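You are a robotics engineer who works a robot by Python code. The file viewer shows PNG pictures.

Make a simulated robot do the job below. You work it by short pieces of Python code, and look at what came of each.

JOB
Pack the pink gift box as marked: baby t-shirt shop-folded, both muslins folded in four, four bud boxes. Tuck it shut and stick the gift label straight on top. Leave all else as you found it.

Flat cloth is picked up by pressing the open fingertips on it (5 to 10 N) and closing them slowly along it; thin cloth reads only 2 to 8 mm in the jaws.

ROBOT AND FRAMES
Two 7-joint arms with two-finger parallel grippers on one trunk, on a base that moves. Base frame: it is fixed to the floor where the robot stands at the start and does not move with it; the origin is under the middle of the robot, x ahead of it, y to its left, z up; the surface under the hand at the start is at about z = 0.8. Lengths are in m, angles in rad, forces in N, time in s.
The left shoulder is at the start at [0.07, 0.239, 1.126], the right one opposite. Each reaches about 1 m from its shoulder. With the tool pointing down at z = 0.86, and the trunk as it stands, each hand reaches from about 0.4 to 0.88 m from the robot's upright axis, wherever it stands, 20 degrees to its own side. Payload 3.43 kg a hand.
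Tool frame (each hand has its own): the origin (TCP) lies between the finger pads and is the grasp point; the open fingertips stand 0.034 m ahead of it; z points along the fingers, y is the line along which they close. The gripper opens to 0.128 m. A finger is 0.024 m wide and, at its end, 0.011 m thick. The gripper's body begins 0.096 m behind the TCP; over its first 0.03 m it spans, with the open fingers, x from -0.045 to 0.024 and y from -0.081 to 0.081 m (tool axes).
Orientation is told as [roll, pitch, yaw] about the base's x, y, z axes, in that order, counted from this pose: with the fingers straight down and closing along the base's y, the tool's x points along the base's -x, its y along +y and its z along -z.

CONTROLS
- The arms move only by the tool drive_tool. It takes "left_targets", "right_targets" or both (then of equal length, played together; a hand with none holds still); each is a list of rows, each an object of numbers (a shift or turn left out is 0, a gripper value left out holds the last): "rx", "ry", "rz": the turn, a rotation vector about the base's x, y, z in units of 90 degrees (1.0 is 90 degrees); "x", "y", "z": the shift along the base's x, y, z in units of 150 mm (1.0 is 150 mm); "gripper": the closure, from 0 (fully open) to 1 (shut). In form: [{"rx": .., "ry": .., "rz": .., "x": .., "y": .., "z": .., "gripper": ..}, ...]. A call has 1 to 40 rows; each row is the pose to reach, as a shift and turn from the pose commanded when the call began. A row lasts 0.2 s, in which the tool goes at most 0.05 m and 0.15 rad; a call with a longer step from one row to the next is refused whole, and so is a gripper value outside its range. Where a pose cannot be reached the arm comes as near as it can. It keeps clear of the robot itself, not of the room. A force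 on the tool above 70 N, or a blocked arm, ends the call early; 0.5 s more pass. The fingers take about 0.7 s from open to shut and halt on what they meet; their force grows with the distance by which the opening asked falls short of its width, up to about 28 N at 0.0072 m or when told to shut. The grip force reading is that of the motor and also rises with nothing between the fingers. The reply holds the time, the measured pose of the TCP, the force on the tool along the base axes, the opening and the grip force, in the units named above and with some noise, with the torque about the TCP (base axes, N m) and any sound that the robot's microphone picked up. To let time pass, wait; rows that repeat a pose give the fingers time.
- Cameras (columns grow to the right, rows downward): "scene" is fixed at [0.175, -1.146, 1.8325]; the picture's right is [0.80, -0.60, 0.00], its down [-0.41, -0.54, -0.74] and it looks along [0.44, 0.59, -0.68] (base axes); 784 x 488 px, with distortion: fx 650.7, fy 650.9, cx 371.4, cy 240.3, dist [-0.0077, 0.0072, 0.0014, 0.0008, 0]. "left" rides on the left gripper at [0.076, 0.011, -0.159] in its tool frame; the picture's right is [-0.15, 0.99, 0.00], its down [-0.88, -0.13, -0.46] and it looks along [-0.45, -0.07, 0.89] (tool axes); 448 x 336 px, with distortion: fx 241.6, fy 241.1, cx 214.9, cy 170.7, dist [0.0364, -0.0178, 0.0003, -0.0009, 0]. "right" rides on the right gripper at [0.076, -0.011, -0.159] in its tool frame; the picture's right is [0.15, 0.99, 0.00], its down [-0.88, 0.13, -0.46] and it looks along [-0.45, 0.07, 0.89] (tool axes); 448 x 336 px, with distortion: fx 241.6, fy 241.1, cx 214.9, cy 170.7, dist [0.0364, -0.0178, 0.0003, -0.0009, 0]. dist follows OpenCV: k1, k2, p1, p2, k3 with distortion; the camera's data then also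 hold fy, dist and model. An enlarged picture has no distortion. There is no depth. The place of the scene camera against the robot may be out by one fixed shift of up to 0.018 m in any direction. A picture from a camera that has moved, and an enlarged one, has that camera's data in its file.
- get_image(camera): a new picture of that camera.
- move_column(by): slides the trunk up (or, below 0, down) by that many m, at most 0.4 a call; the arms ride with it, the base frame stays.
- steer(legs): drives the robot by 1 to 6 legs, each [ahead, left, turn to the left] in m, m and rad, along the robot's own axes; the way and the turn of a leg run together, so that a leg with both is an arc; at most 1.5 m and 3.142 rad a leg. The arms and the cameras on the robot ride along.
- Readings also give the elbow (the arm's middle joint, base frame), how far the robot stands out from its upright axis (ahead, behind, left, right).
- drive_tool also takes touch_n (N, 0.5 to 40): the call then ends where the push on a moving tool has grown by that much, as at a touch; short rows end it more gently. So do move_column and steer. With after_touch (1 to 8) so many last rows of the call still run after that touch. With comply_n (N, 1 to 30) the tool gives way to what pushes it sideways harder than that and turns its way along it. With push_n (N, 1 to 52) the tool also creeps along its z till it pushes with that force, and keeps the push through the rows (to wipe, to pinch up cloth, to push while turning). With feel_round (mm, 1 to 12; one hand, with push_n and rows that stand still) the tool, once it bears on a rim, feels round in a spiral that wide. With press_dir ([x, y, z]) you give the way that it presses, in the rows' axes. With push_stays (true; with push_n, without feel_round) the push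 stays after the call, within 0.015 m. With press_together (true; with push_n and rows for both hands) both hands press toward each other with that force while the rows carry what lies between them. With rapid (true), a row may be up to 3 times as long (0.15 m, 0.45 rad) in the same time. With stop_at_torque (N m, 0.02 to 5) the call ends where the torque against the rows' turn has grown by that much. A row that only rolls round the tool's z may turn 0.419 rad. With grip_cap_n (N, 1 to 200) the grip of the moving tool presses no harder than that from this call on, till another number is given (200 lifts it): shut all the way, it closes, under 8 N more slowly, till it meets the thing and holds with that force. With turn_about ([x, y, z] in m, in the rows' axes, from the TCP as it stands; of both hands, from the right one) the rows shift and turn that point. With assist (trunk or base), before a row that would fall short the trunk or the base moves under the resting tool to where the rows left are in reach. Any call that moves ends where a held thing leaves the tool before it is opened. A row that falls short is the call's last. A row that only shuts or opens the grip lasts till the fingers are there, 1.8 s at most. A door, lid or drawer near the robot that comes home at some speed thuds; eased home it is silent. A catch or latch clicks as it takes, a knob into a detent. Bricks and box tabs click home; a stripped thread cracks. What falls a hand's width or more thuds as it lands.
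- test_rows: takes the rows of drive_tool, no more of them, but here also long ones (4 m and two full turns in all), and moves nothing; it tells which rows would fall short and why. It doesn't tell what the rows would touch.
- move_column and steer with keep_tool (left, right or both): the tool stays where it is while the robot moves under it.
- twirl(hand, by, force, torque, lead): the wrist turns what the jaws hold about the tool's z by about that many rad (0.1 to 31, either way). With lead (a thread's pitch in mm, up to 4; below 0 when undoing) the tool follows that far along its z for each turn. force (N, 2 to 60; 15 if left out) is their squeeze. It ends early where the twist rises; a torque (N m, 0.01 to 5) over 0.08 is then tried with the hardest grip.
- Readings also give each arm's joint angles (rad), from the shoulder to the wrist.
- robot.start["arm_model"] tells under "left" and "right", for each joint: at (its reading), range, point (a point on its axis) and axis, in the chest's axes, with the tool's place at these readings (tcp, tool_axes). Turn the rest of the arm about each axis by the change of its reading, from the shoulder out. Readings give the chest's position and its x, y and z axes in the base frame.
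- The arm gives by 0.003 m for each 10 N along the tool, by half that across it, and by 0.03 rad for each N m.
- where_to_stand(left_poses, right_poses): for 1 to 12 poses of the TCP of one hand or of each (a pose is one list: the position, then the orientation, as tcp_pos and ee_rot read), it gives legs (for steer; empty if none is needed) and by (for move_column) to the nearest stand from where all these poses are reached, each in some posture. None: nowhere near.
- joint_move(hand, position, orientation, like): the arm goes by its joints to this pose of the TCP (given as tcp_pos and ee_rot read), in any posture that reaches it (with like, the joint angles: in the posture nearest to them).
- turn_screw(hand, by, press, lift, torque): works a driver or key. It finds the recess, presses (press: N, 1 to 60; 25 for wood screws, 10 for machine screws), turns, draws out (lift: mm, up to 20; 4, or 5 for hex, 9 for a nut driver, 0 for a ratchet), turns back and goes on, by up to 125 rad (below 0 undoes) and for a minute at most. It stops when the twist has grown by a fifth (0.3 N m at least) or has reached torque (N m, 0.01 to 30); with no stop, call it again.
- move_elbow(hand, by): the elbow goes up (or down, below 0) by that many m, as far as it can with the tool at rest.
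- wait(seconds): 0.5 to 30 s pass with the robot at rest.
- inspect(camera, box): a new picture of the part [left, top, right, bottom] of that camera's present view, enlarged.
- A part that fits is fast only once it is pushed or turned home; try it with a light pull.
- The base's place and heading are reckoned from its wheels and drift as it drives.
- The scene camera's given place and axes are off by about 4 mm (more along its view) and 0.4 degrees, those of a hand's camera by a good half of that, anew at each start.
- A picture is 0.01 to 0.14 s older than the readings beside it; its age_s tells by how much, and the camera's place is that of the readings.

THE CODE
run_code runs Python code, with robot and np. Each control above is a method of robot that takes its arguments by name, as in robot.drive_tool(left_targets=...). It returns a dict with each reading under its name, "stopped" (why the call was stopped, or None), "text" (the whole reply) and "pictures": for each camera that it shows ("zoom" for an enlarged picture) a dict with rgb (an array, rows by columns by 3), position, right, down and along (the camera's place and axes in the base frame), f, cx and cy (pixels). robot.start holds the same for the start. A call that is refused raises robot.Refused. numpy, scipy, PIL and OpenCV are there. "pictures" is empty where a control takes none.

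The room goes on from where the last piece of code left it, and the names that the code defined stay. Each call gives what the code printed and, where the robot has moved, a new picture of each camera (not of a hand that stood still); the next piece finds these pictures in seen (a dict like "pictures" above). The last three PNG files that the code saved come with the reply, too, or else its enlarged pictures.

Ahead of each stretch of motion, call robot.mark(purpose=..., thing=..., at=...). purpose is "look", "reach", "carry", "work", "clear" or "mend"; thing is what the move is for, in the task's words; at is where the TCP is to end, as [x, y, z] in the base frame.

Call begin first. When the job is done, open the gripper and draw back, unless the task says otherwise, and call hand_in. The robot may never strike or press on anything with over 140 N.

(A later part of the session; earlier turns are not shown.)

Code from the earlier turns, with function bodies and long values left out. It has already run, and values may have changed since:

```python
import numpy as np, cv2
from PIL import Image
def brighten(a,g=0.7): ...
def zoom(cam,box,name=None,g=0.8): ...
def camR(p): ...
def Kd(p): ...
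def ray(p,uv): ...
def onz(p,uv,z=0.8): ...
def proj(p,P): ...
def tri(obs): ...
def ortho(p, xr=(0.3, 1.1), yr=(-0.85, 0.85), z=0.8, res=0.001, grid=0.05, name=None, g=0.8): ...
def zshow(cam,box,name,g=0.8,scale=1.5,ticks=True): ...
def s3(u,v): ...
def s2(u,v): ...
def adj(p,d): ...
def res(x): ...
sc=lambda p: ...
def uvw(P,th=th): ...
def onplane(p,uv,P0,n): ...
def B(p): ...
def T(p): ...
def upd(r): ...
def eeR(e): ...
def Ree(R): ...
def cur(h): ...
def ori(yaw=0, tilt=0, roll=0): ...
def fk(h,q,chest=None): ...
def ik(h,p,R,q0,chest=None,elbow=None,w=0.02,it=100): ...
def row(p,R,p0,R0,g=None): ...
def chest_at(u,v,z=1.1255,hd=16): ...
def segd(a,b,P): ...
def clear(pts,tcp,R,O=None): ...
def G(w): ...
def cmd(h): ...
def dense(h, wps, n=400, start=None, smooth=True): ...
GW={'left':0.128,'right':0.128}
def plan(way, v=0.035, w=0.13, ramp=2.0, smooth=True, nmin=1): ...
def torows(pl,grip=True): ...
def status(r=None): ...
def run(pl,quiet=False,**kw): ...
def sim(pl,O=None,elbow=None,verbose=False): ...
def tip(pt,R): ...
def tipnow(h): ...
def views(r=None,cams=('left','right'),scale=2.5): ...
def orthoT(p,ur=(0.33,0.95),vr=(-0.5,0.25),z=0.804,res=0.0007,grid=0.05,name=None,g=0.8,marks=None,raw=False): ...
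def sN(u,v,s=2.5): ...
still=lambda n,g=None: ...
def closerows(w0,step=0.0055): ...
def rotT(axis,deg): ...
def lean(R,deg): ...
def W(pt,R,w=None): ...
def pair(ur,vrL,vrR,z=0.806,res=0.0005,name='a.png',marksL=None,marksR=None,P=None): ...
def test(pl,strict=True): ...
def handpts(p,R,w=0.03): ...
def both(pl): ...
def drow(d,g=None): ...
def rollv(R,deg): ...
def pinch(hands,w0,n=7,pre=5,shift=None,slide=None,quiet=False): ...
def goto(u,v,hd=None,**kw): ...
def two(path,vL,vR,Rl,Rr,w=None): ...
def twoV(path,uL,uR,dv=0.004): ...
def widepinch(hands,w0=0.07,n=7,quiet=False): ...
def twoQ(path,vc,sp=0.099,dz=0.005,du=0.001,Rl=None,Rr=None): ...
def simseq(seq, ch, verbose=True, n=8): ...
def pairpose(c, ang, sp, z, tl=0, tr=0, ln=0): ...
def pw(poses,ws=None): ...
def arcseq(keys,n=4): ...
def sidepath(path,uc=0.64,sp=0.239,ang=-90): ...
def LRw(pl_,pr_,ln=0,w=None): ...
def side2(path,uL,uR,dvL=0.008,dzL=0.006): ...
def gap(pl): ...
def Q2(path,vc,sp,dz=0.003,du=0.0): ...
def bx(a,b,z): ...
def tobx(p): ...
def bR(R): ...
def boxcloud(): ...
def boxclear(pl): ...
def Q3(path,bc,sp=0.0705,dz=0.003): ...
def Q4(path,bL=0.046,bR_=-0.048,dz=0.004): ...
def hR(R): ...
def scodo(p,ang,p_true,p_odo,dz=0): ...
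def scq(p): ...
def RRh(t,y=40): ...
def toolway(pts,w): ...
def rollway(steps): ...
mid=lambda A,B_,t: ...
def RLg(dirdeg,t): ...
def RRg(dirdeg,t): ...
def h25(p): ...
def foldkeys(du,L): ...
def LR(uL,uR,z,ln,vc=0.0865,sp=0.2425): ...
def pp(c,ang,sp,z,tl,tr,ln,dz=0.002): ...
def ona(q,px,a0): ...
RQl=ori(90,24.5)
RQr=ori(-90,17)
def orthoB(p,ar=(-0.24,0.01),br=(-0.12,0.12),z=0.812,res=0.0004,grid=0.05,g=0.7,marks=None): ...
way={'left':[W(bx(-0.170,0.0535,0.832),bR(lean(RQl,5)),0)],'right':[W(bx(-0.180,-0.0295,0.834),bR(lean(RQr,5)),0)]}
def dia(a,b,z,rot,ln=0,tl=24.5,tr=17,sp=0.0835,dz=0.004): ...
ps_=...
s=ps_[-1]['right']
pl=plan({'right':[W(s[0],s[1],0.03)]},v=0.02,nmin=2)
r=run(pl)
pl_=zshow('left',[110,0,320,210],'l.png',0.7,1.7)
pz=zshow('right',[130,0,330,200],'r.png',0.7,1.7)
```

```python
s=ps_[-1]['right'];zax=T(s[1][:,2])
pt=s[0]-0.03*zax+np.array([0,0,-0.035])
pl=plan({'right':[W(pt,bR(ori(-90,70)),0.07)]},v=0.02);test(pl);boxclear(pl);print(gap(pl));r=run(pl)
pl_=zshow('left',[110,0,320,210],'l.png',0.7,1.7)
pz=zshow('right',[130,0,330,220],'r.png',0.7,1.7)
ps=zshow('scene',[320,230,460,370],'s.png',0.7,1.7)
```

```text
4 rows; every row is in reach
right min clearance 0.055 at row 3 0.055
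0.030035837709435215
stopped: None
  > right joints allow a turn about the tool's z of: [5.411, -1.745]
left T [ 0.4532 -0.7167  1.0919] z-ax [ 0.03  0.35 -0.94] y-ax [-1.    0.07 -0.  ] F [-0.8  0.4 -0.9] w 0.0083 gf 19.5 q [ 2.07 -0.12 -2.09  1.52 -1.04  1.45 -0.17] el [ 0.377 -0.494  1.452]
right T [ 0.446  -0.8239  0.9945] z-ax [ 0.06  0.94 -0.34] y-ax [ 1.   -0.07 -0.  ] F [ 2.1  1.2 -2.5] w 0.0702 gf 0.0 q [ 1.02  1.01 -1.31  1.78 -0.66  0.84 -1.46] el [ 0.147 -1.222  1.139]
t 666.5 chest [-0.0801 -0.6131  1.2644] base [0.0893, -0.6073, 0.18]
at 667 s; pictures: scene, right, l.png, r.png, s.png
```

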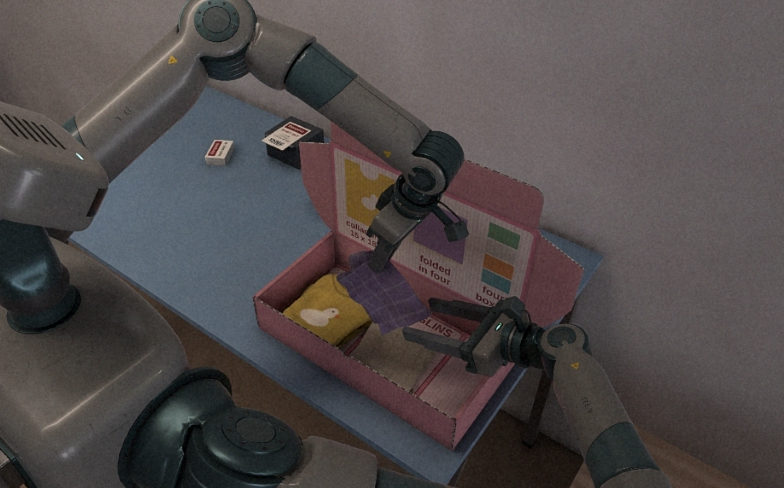

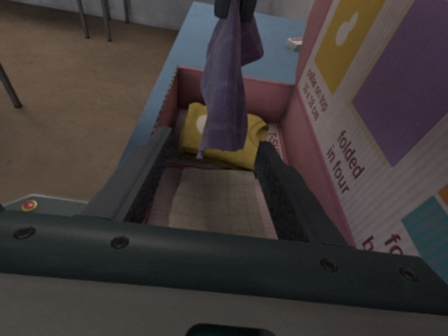

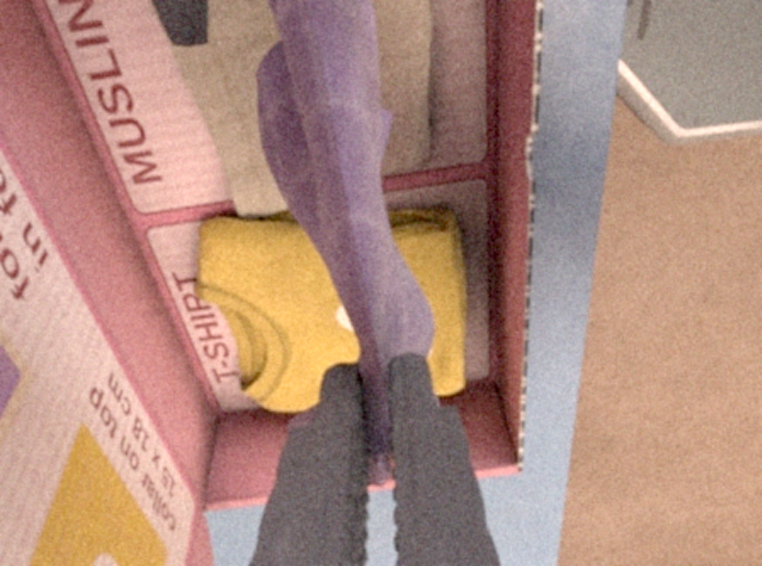

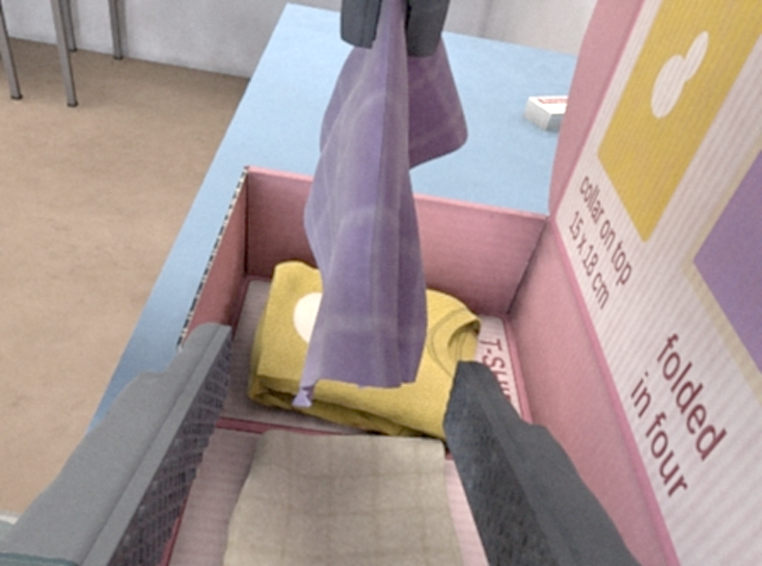

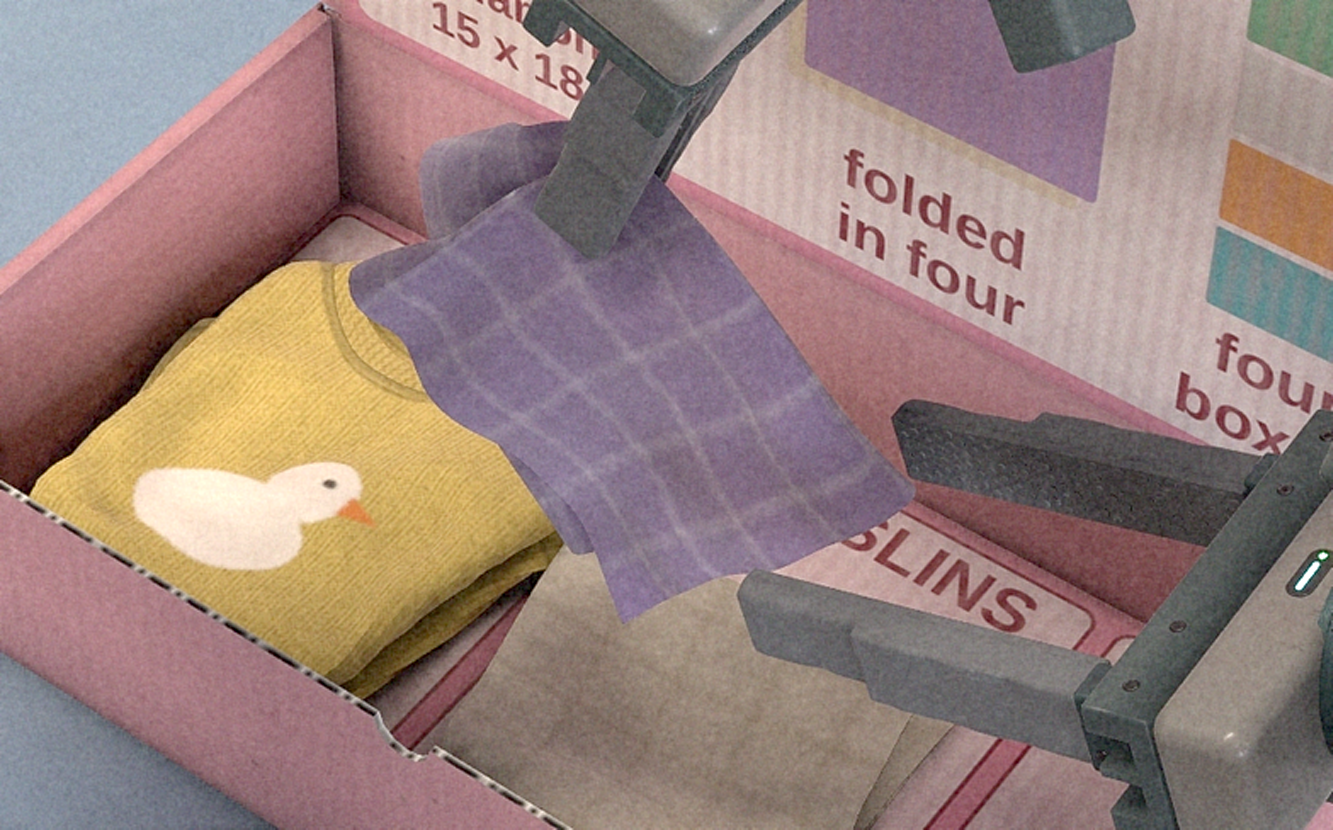

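```python
sL=ps_[-1]['left']
way={'left':[W(sL[0],rotT([0,0,1],-8)@sL[1],0),W(bx(-0.14,0.035,1.075),rotT([0,0,1],-40)@bR(ori(90,-12)),0)],
     'right':[W(bx(-0.15,-0.105,0.99),bR(ori(-90,72)),0.07),W(bx(-0.145,-0.115,0.985),bR(ori(-90,76)),0.07)]}
pl=plan(way,v=0.025,w=0.10);test(pl);boxclear(pl);print(gap(pl));both(pl)
robot.mark(purpose='look',thing='purple muslin',at=list(map(float,B(bx(-0.14,0.03,1.11)))))
r=run(pl)
pl_=zshow('left',[110,0,320,210],'l.png',0.7,1.7)
pz=zshow('right',[130,0,300,170],'r.png',0.7,1.7)
ps=zshow('scene',[330,230,450,350],'s.png',0.7,1.7)
```

```text
10 rows; every row is in reach
left min clearance 0.078 at row 9 0.078
right min clearance 0.045 at row 9 0.045
0.08962467009179674
left err 0.0001 {'upper': 0.276, 'fore': 0.142, 'hand': 0.112} q [ 2.06  0.06 -1.98  1.71 -1.25  1.32 -0.73] el [ 0.3913 -0.4242  1.4563]
right err 0.0001 {'upper': 0.36, 'fore': 0.09, 'hand': 0.076} q [ 0.93  1.04 -1.23  1.63 -0.49  1.01 -1.66] el [ 0.1247 -1.23    1.1274]
hand-hand 0.090 arm-hand 0.172
stopped: None
  > left joints allow a turn about the tool's z of: [2.269, -3.665]
  > right joints allow a turn about the tool's z of: [5.411, -1.745]
left T [ 0.4589 -0.7057  1.1083] z-ax [ 0.14  0.15 -0.98] y-ax [-0.72  0.7   0.  ] F [-0.8  0.2 -0.7] w 0.0083 gf 20.3 q [ 2.07  0.06 -1.97  1.72 -1.25  1.33 -0.72] el [ 0.39  -0.423  1.458]
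right T [ 0.4465 -0.8816  0.9938] z-ax [ 0.07  0.97 -0.24] y-ax [ 1.   -0.07 -0.  ] F [ 2.1  1.9 -2.5] w 0.0702 gf 0.0 q [ 0.92  1.05 -1.21  1.66 -0.5   1.   -1.64] el [ 0.121 -1.23   1.128]
t 669.5 chest [-0.0802 -0.613   1.264 ] base [0.0893, -0.6074, 0.18]
at 670 s; pictures: scene, right, left, l.png, r.png, s.png
```

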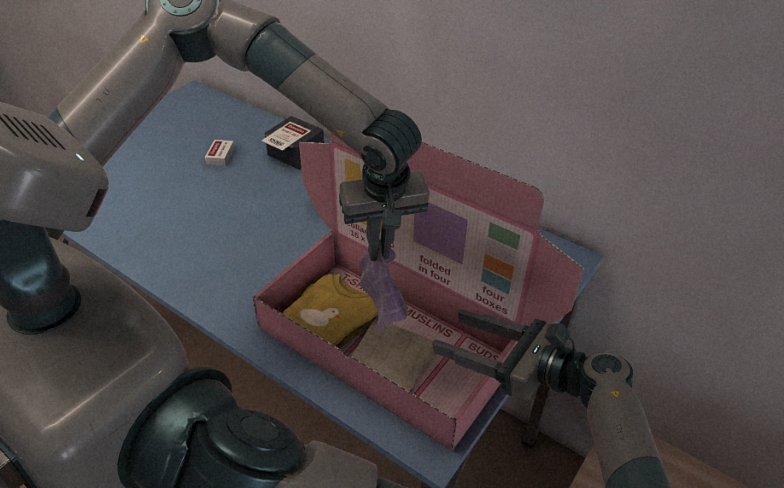

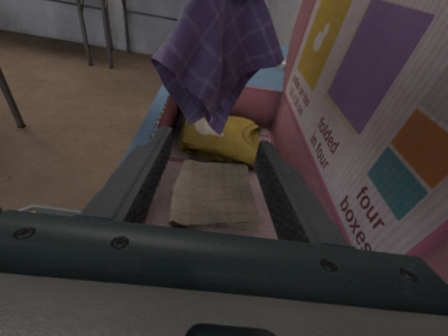

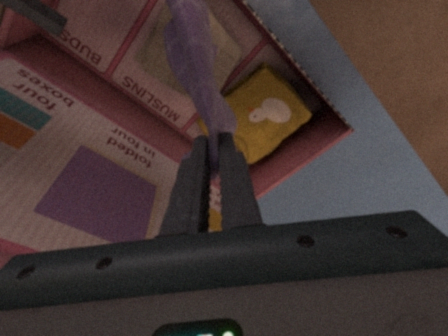

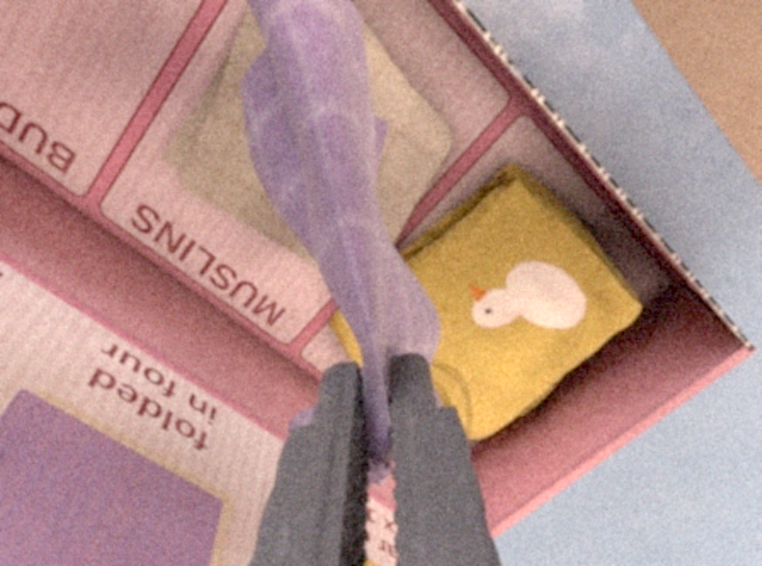

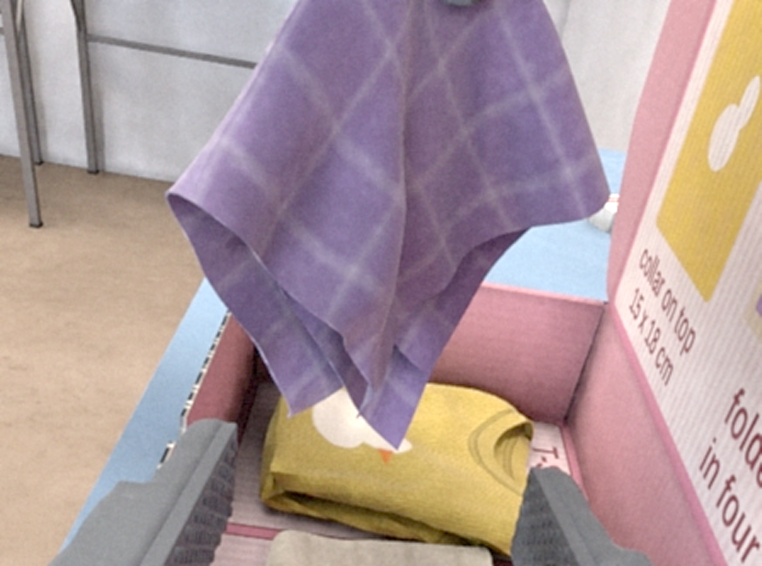

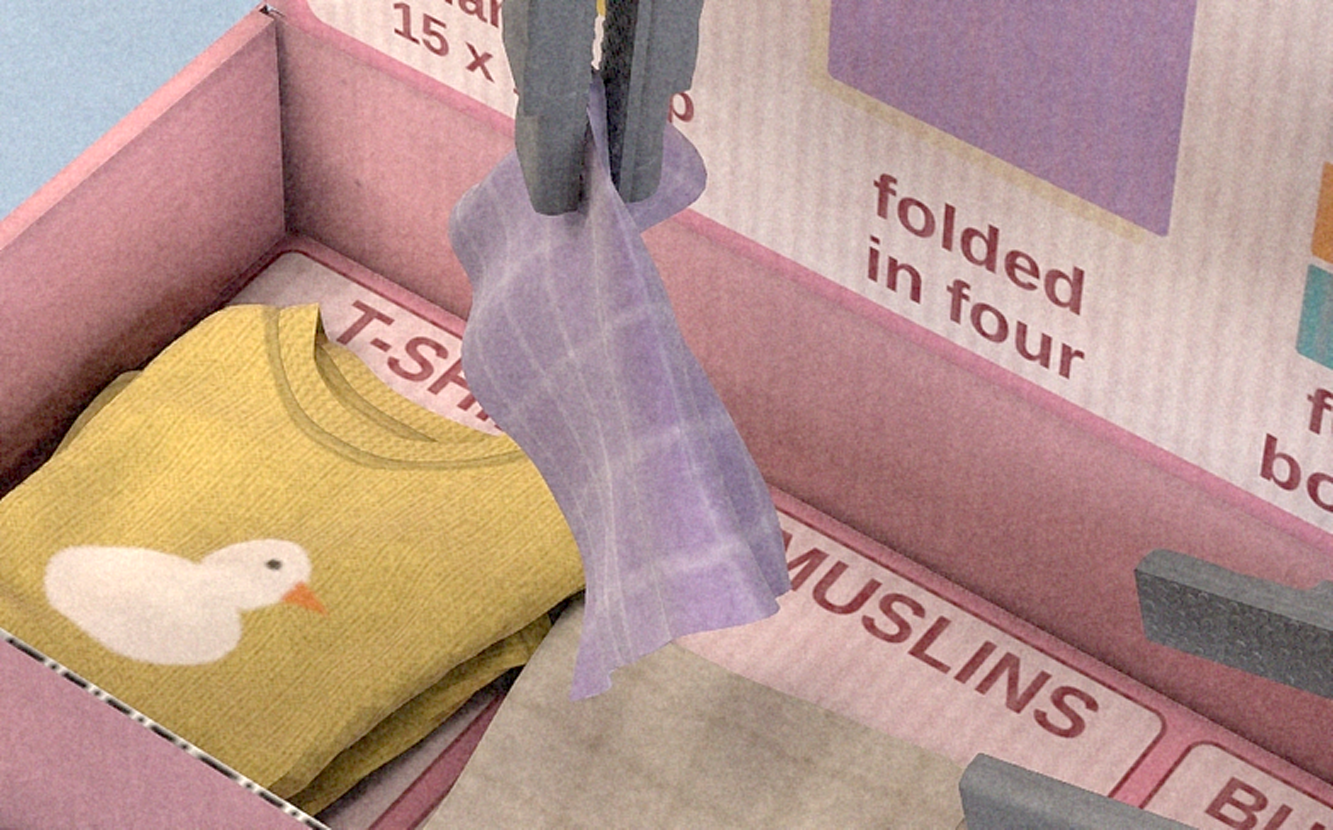

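```python
way={'left':[W(bx(-0.15,0.03,1.07),bR(ori(90,-17)),0)],
     'right':[W(bx(-0.148,-0.085,1.005),bR(ori(-90,64)),0.06)]}
pl=plan(way,v=0.025,w=0.10);test(pl);boxclear(pl);print(gap(pl))
robot.mark(purpose='mend',thing='purple muslin',at=list(map(float,B(bx(-0.148,-0.06,1.0)))))
r=run(pl)
pl_=zshow('left',[110,0,320,210],'l.png',0.7,1.7)
pz=zshow('right',[130,0,330,220],'r.png',0.7,1.7)
ps=zshow('scene',[330,230,450,350],'s.png',0.7,1.7)
```

```text
10 rows; every row is in reach
left min clearance 0.075 at row 4 0.08
right min clearance 0.045 at row 0 0.048
0.09223079938332797
stopped: None
  > left joints allow a turn about the tool's z of: [2.967, -2.269]
  > right joints allow a turn about the tool's z of: [5.061, -1.92]
left T [ 0.453  -0.7146  1.1025] z-ax [ 0.02  0.29 -0.96] y-ax [-1.    0.07  0.  ] F [-0.4  0.5 -0.5] w 0.0083 gf 19.5 q [ 2.08 -0.07 -2.06  1.55 -1.04  1.41 -0.17] el [ 0.379 -0.474  1.46 ]
right T [ 0.4463 -0.8494  1.0202] z-ax [ 0.06  0.9  -0.44] y-ax [ 1.   -0.07 -0.  ] F [ 1.7  1.2 -3.2] w 0.0612 gf 0.1 q [ 1.13  1.06 -1.35  1.82 -0.74  0.89 -1.33] el [ 0.141 -1.234  1.171]
t 672.1 chest [-0.0801 -0.6132  1.2647] base [0.0893, -0.6074, 0.18]
at 672 s; pictures: scene, right, left, l.png, r.png, s.png
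```

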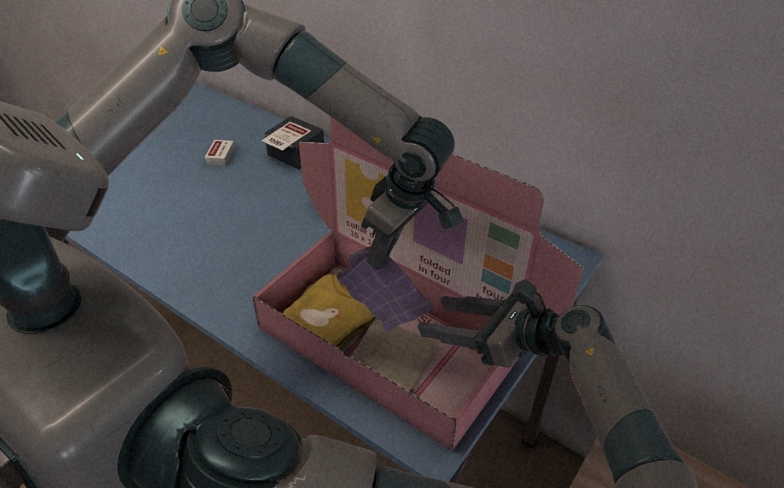

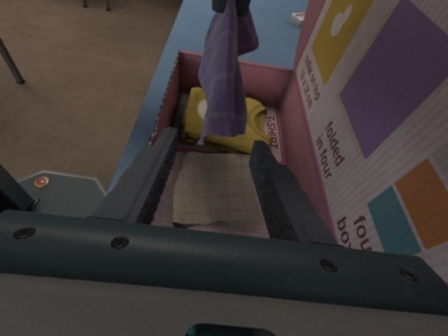

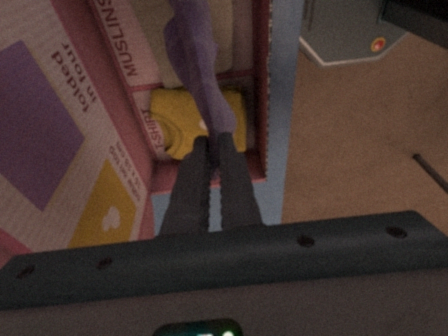

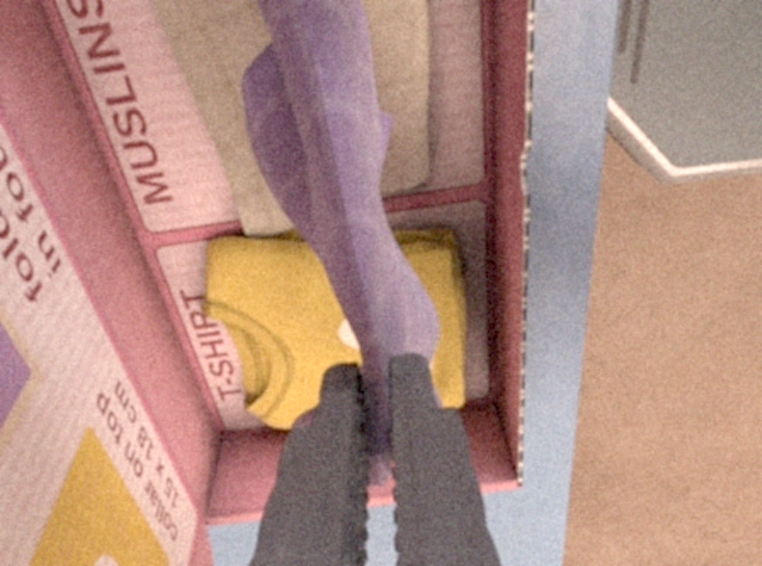

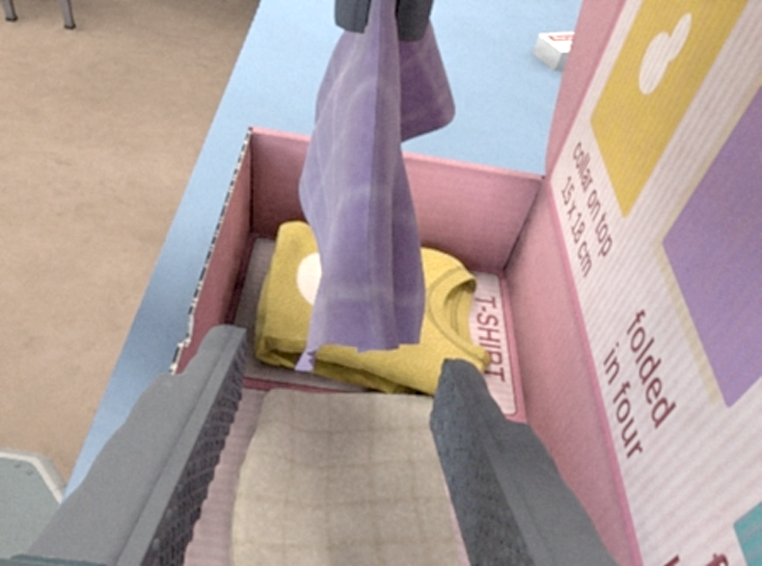

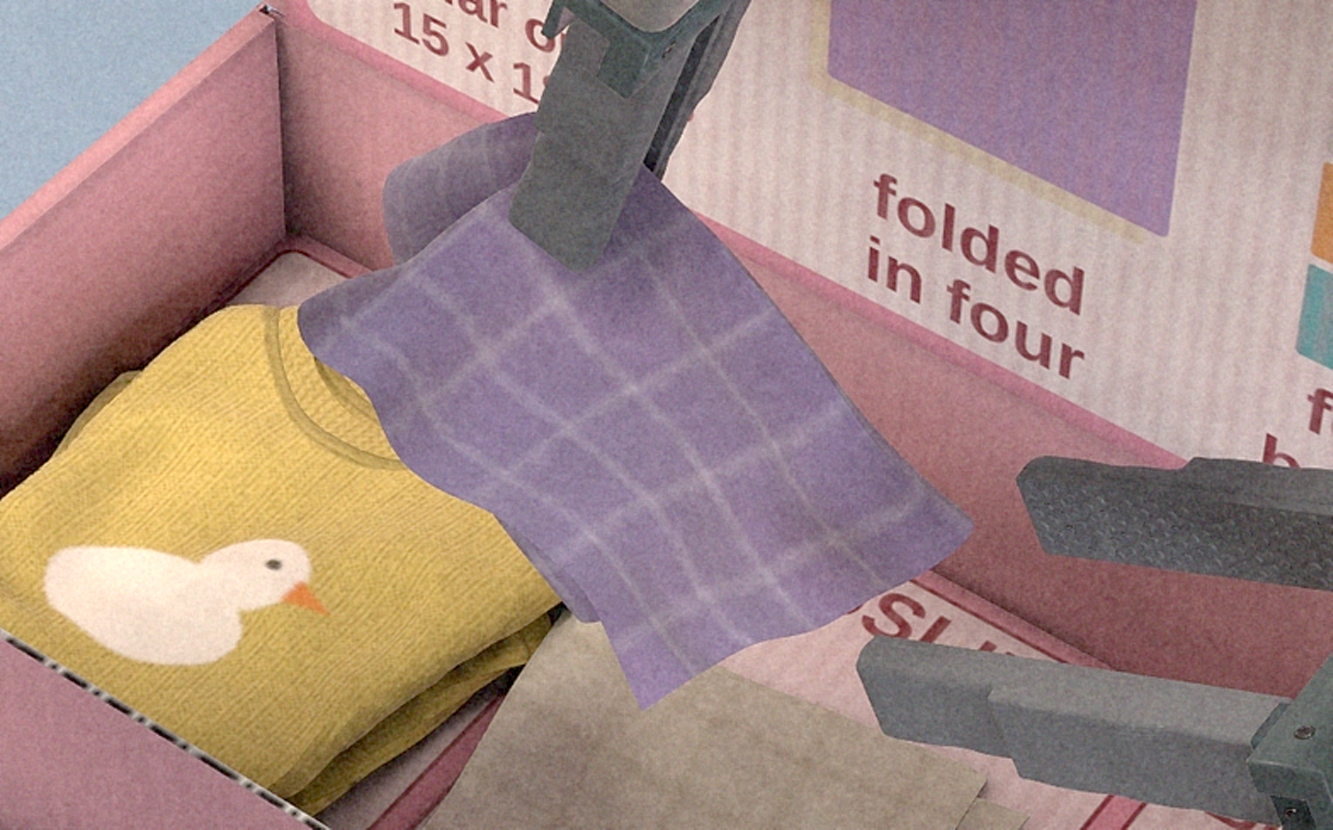

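```python
q=scq(ps);Z={}
for nm,obs in [('end',[(q,(973,525)),(pz,(385,349))]),('D',[(q,(645,708)),(pz,(297,369))]),('r1',[(q,(922,483)),(pz,(372,293))]),('r2',[(q,(838,405)),(pz,(370,190))]),('nearfold',[(q,(300,315)),(pz,(320,100))]),('farfold',[(q,(385,195)),(pz,(452,112))])]:
    X,e=tri(obs);Z[nm]=tobx(T(X));print(nm,Z[nm],e)
for px in [(660,180),(585,620),(890,585),(810,630),(745,645),(700,672)]:
    print(px,[ona(q,px,a0).round(3) for a0 in (-0.16,-0.15,-0.14)])
```

```text
end [-0.1362 -0.0825  1.0177] [array([ 0. , -0.8]), array([-0.4,  0.5])]
D [-0.1657 -0.006   0.921 ] [array([ 0. , -0.3]), array([-0.1,  0.1])]
r1 [-0.1427 -0.071   1.0305] [array([0.2, 0.9]), array([ 0.5, -0.6])]
r2 [-0.1485 -0.0492  1.0509] [array([ 0.4, -4.3]), array([-2.5,  2.4])]
nearfold [-0.1715  0.1028  1.0061] [array([-0.1,  1.5]), array([ 0.6, -0.7])]
farfold [-0.1048  0.1254  0.9951] [array([  6.8, -24.1]), array([-10.6,   8.3])]
(660, 180) [array([-0.16 , -0.003,  1.107]), array([-0.15 ,  0.004,  1.096]), array([-0.14 ,  0.011,  1.084])]
(585, 620) [array([-0.16 ,  0.018,  0.934]), array([-0.15 ,  0.025,  0.92 ]), array([-0.14 ,  0.033,  0.905])]
(890, 585) [array([-0.16 , -0.074,  1.011]), array([-0.15 , -0.068,  0.998]), array([-0.14 , -0.063,  0.985])]
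(810, 630) [array([-0.16 , -0.052,  0.979]), array([-0.15 , -0.046,  0.965]), array([-0.14 , -0.04 ,  0.952])]
(745, 645) [array([-0.16 , -0.033,  0.96 ]), array([-0.15 , -0.026,  0.946]), array([-0.14 , -0.02 ,  0.932])]
(700, 672) [array([-0.16 , -0.019,  0.939]), array([-0.15 , -0.013,  0.925]), array([-0.14 , -0.006,  0.911])]
at 672 s; pictures: none, as the robot has not moved
```

```python
Rg=bR(ori(-90,62))
pl=plan({'right':[W(bx(-0.141,-0.058,1.009),Rg,0.06),W(bx(-0.141,-0.0235,0.9945),Rg,0.06)]},v=0.02);test(pl);boxclear(pl);print(gap(pl))
r=run(pl,quiet=True)
pl=plan({'right':[W(bx(-0.143,-0.0235,0.9945),Rg,0.03),W(bx(-0.145,-0.0235,0.9945),Rg,0.015)]},v=0.02,nmin=4)
r=run(pl,quiet=True)
r=upd(robot.drive_tool(right_targets=[{'gripper':1.0}]));GW['right']=0;status(r)
pl_=zshow('left',[110,0,320,210],'l.png',0.7,1.7)
pz=zshow('right',[130,0,330,220],'r.png',0.7,1.7)
ps=zshow('scene',[330,230,450,350],'s.png',0.7,1.7)
```

```text
6 rows; every row is in reach
right min clearance 0.047 at row 1 0.061
0.04730238223111904
stopped: None
  > right joints allow a turn about the tool's z of: [5.236, -1.92]
left T [ 0.453  -0.714   1.1026] z-ax [ 0.02  0.29 -0.96] y-ax [-1.    0.07  0.  ] F [-0.1  0.7 -0.5] w 0.0083 gf 20.3 q [ 2.08 -0.07 -2.06  1.55 -1.04  1.41 -0.17] el [ 0.379 -0.474  1.46 ]
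right T [ 0.4532 -0.7877  1.0105] z-ax [ 0.06  0.88 -0.47] y-ax [ 1.   -0.07 -0.  ] F [ 2.   0.7 -2. ] w 0.0037 gf 3.3 q [ 1.17  0.96 -1.4   1.86 -0.88  0.78 -1.17] el [ 0.179 -1.211  1.163]
t 680.6 chest [-0.0799 -0.6129  1.2647] base [0.0893, -0.6074, 0.18]
at 681 s; pictures: scene, right, l.png, r.png, s.png
```

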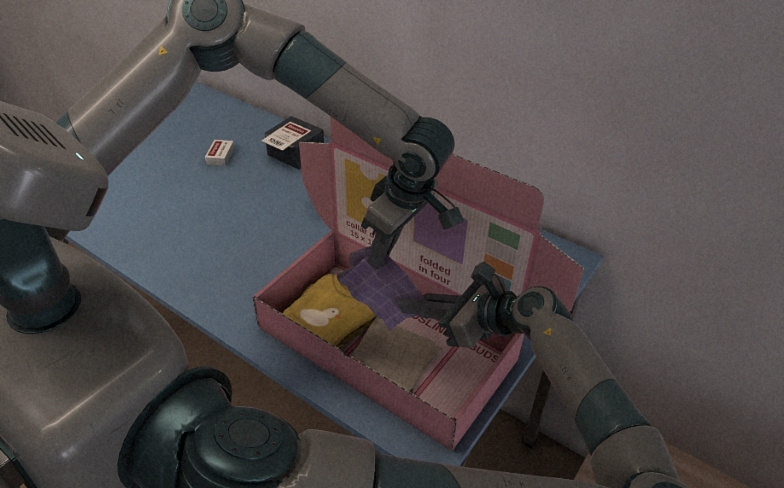

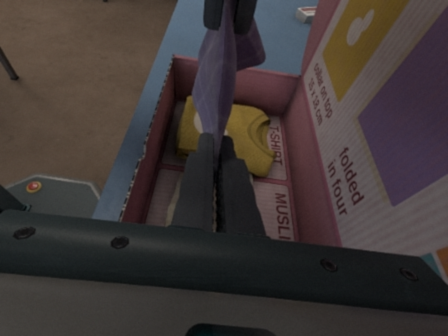

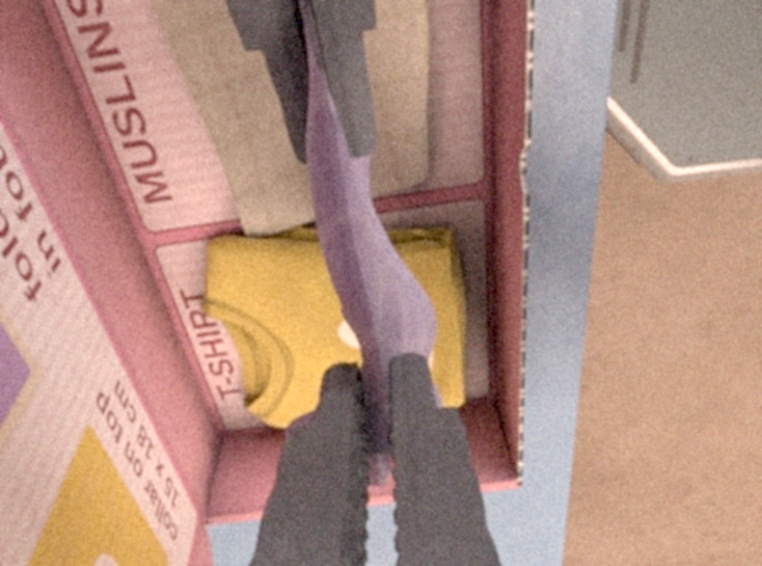

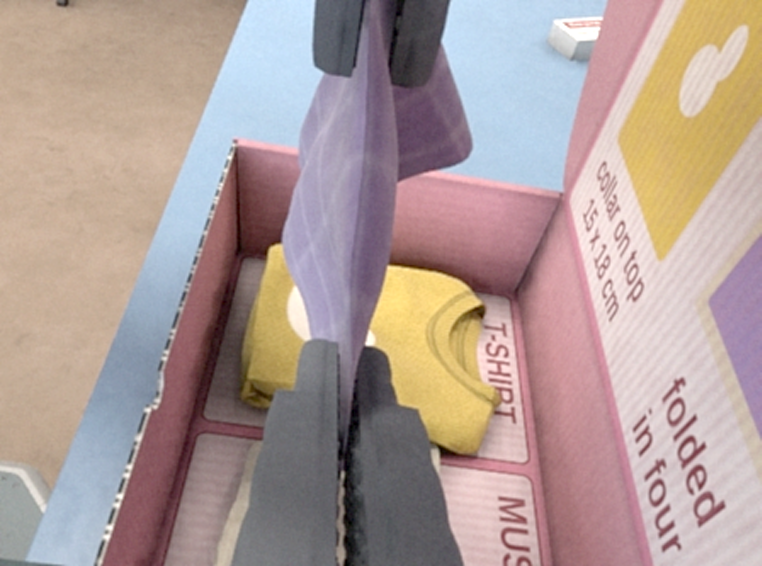

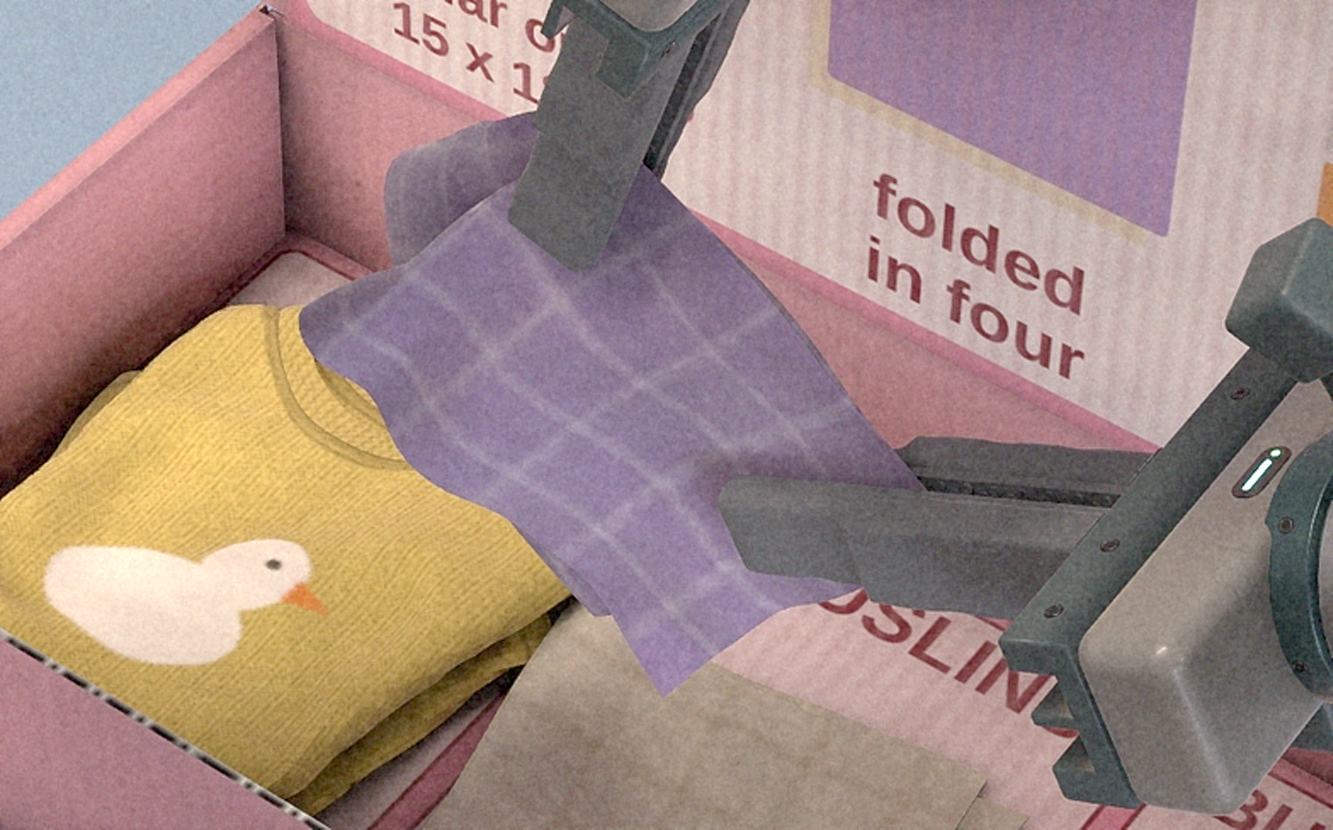

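```python
r=upd(robot.drive_tool(right_targets=[{'gripper':G(0.0125)},{'gripper':1.0}]));GW['right']=0;status(r)
print(tobx(tipnow('left')),tobx(tipnow('right')))
```

```text
stopped: None
  > right joints allow a turn about the tool's z of: [5.236, -1.92]
left T [ 0.453  -0.714   1.1026] z-ax [ 0.02  0.29 -0.96] y-ax [-1.    0.07  0.  ] F [-0.2  0.7 -0.4] w 0.0083 gf 19.2 q [ 2.08 -0.07 -2.06  1.55 -1.04  1.41 -0.17] el [ 0.379 -0.474  1.46 ]
right T [ 0.4531 -0.7874  1.0105] z-ax [ 0.06  0.88 -0.47] y-ax [ 1.   -0.07 -0.  ] F [ 1.9  0.8 -2.2] w 0.003 gf 27.7 q [ 1.17  0.96 -1.4   1.87 -0.88  0.78 -1.17] el [ 0.179 -1.211  1.163]
t 681.9 chest [-0.0799 -0.6129  1.2647] base [0.0893, -0.6074, 0.18]
[-0.1502  0.0293  1.0701] [-0.1451 -0.0238  0.9947]
at 682 s; pictures: scene
```

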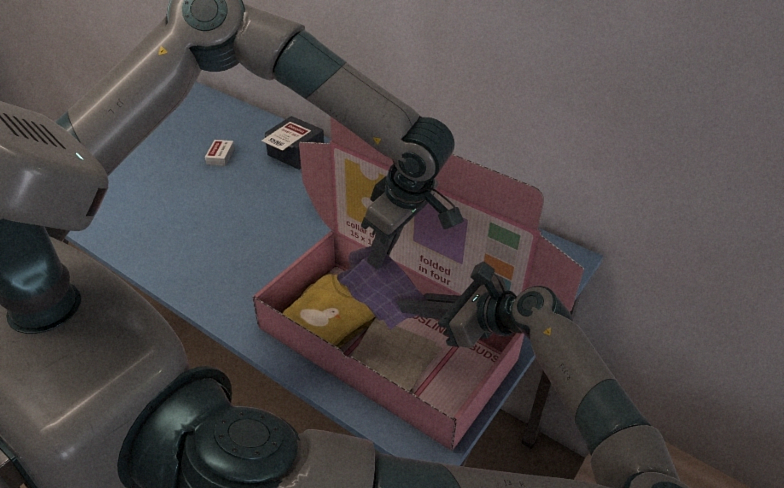

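```python
def dia2(a,b,z,rot,ln=0,tl=25,tr=20,sp=0.0902,dz=-0.0203,da=0.003):
    c,s=np.cos(np.radians(rot)),np.sin(np.radians(rot))
    d=np.array([-sp,dz]);d=np.array([c*d[0]-s*d[1],s*d[0]+c*d[1]])
    cl,sl=np.cos(np.radians(ln)),np.sin(np.radians(ln))
    return {'left':(bx(a,b,z),bR(lean(ori(90,tl-rot),ln))),'right':(bx(a+da-d[1]*sl,b+d[0],z+d[1]*cl),bR(lean(ori(-90,tr+rot),ln)))}
ps_=[dia2(-0.148,0.04,1.058,28,0,da=0.004),dia2(-0.135,0.05,1.035,13,4),dia2(-0.115,0.056,1.01,0,10,da=0.002)]
for s in ps_: print(tobx(s['left'][0]),tobx(s['right'][0]))
pl=plan(pw(ps_,[0]*3),v=0.022,w=0.10);test(pl);boxclear(pl);print(gap(pl))
robot.mark(purpose='carry',thing='purple muslin',at=list(map(float,B(bx(-0.156,0.07,0.865)))))
r=run(pl)
pl_=zshow('left',[110,0,320,210],'l.png',0.7,1.7)
pz=zshow('right',[130,0,330,220],'r.png',0.7,1.7)
ps=zshow('scene',[330,240,450,360],'s.png',0.7,1.7)
```

```text
[-0.148  0.04   1.058] [-0.144  -0.0301  0.9977]
[-0.135  0.05   1.035] [-0.1292 -0.0333  0.995 ]
[-0.115  0.056  1.01 ] [-0.1095 -0.0342  0.99  ]
10 rows; every row is in reach
left min clearance 0.063 at row 9 0.063
right min clearance 0.059 at row 9 0.059
0.04750772234573169
stopped: None
  > left joints allow a turn about the tool's z of: [2.793, -3.491]
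  > right joints allow a turn about the tool's z of: [3.316, -2.618]
left T [ 0.4862 -0.6654  1.0401] z-ax [ 0.13 -0.43 -0.89] y-ax [-0.98  0.07 -0.17] F [ 0.7 -0.2 -1.3] w 0.0083 gf 19.4 q [ 1.93  0.45 -2.08  1.98 -1.56  0.68 -0.06] el [ 0.401 -0.257  1.391]
right T [ 0.4831 -0.7813  1.0217] z-ax [ 0.19  0.33 -0.93] y-ax [ 0.98 -0.07  0.17] F [ 0.5  0.2 -0.7] w 0.003 gf 27.6 q [ 1.66  0.74 -1.75  2.   -1.61  1.05 -0.36] el [ 0.271 -1.151  1.288]
t 684.7 chest [-0.0795 -0.6113  1.2641] base [0.0893, -0.6074, 0.18]
at 685 s; pictures: scene, right, left, l.png, r.png, s.png
```

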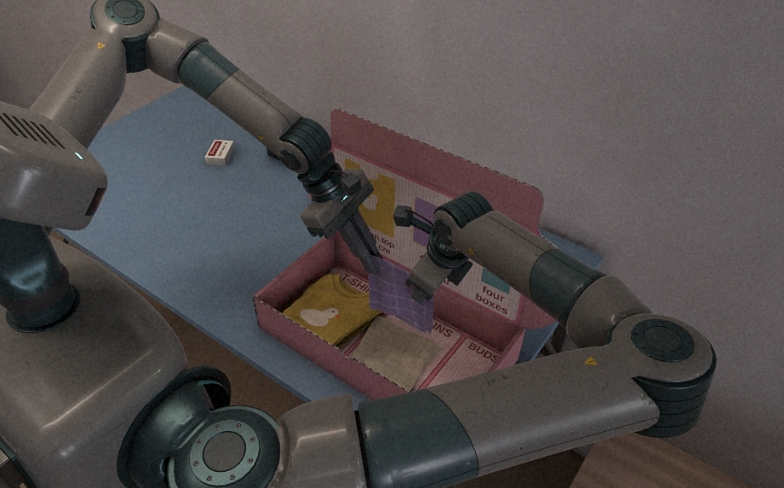

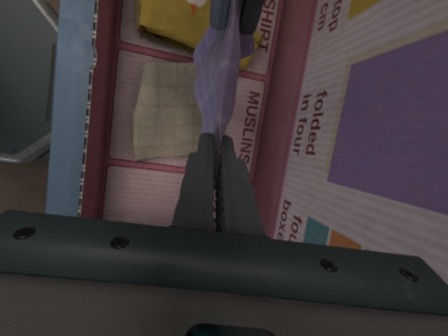

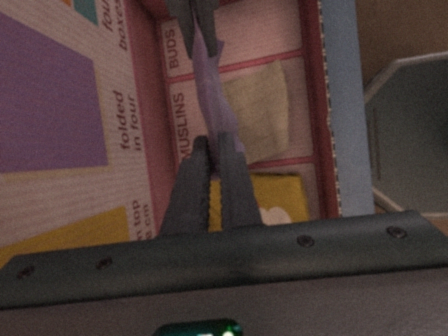

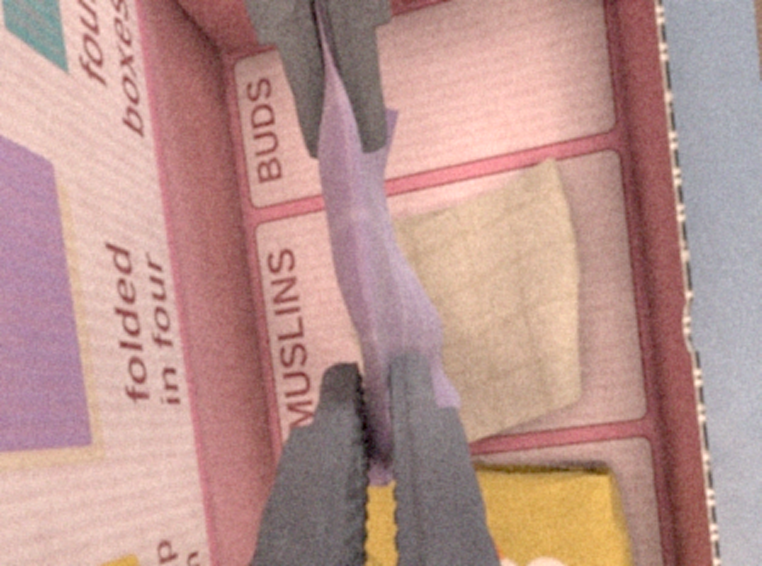

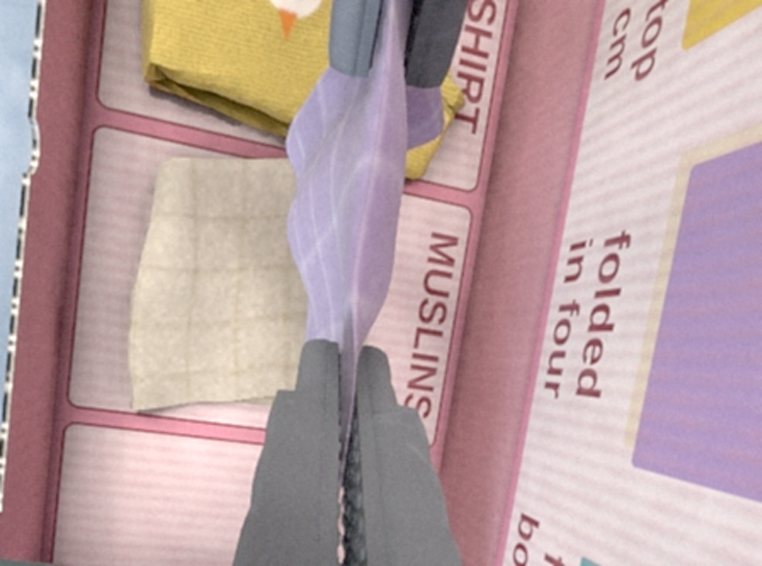

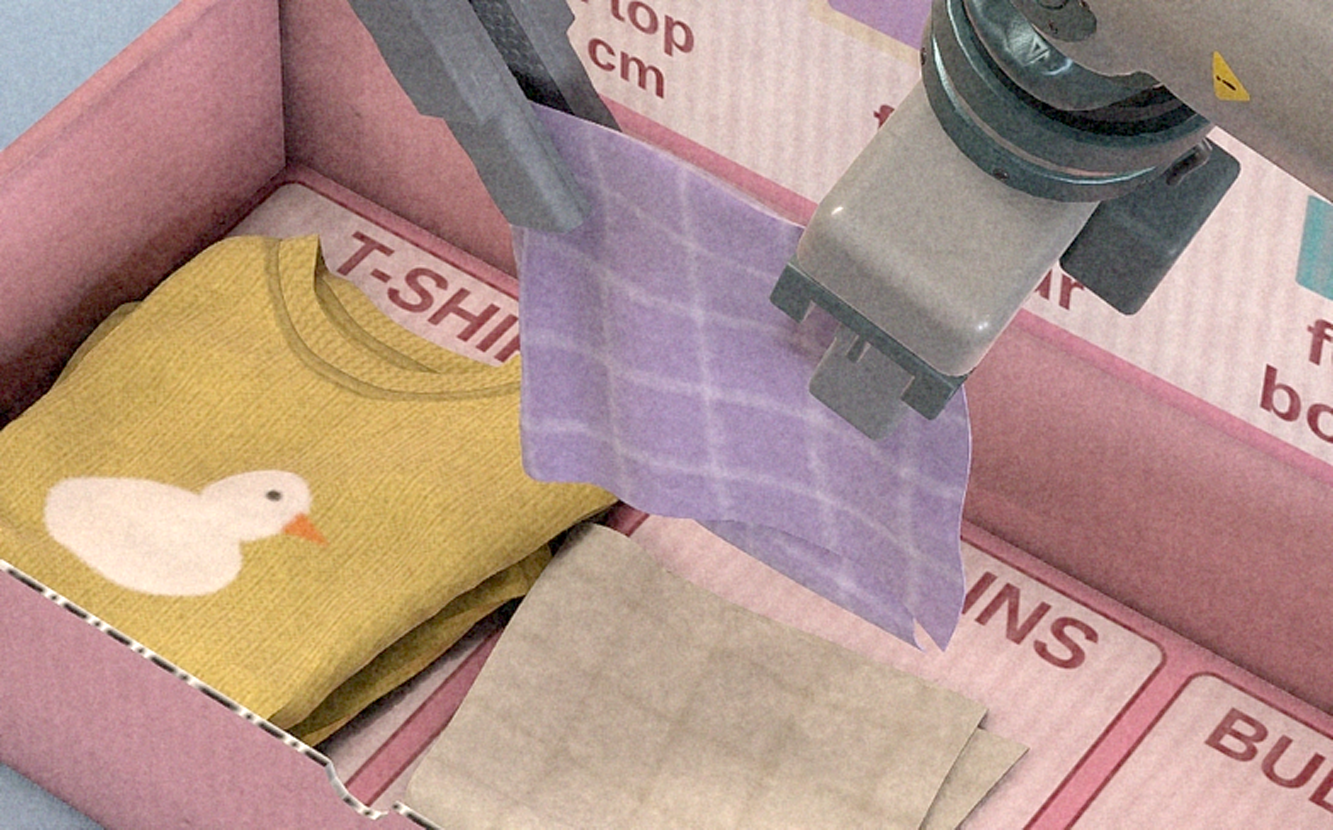

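```python
lp=[(-0.056,0.95,25),(-0.04,0.908,26),(-0.051,0.896,24),(-0.079,0.891,19),(-0.107,0.881,16),(-0.131,0.866,14),(-0.149,0.85,13),(-0.158,0.838,12)]
ps_=[dia2(a_,0.056,z_,0,l_,da=0.002) for a_,z_,l_ in lp]
for k,(da_,dz_) in zip((-4,-3,-2,-1),((0.002,0.001),(0.004,0.003),(0.006,0.006),(0.008,0.009))):
    s=ps_[k];s['right']=(s['right'][0]+(bx(da_,0,dz_)-bx(0,0,0)),s['right'][1])
for s in ps_: print(tobx(s['left'][0]),tobx(s['right'][0]),np.linalg.norm(s['left'][0]-s['right'][0]).round(4))
pl=plan(pw(ps_,[0]*len(ps_)),v=0.013,w=0.09);test(pl);boxclear(pl);print(gap(pl))
r=run(pl)
pz=zshow('right',[130,0,360,210],'r.png',0.7,1.7)
pl_=zshow('left',[70,10,300,220],'l.png',0.7,1.7)
Image.fromarray(np.hstack([orthoB(pl_,g=1,z=0.815),orthoB(pz,g=1,z=0.815)])).save('a.png')
ps=zshow('scene',[340,300,460,400],'s.png',0.7,1.7)
```

```text
[-0.056  0.056  0.95 ] [-0.0454 -0.0342  0.9316] 0.0927
[-0.04   0.056  0.908] [-0.0291 -0.0342  0.8898] 0.0927
[-0.051  0.056  0.896] [-0.0407 -0.0342  0.8775] 0.0927
[-0.079  0.056  0.891] [-0.0704 -0.0342  0.8718] 0.0926
[-0.107  0.056  0.881] [-0.0974 -0.0342  0.8625] 0.0926
[-0.131  0.056  0.866] [-0.1201 -0.0342  0.8493] 0.0924
[-0.149  0.056  0.85 ] [-0.1364 -0.0342  0.8362] 0.0921
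[-0.158  0.056  0.838] [-0.1438 -0.0342  0.8271] 0.092
23 rows; every row is in reach
left min clearance 0.022 at row 10 0.027
right min clearance 0.014 at row 10 0.02
0.04662387378000328
stopped: None
  > left joints allow a turn about the tool's z of: [4.014, -4.014]
  > right joints allow a turn about the tool's z of: [3.491, -3.316]
left T [ 0.4424 -0.6625  0.8688] z-ax [ 0.16 -0.43 -0.89] y-ax [-0.98  0.07 -0.21] F [ 1.1 -0.7 -0.7] w 0.0085 gf 20.0 q [ 1.59  0.42 -2.15  2.02 -2.22  0.67  0.34] el [ 0.424 -0.27   1.254]
right T [ 0.4482 -0.7798  0.8589] z-ax [ 0.22  0.33 -0.92] y-ax [ 0.98 -0.06  0.21] F [ 0.7  0.9 -0.3] w 0.003 gf 28.1 q [ 1.38  0.73 -1.87  2.01 -2.04  0.87 -0.22] el [ 0.266 -1.149  1.192]
t 690.6 chest [-0.0797 -0.6112  1.2643] base [0.0893, -0.6073, 0.18]
at 691 s; pictures: scene, right, left, l.png, a.png, s.png
```

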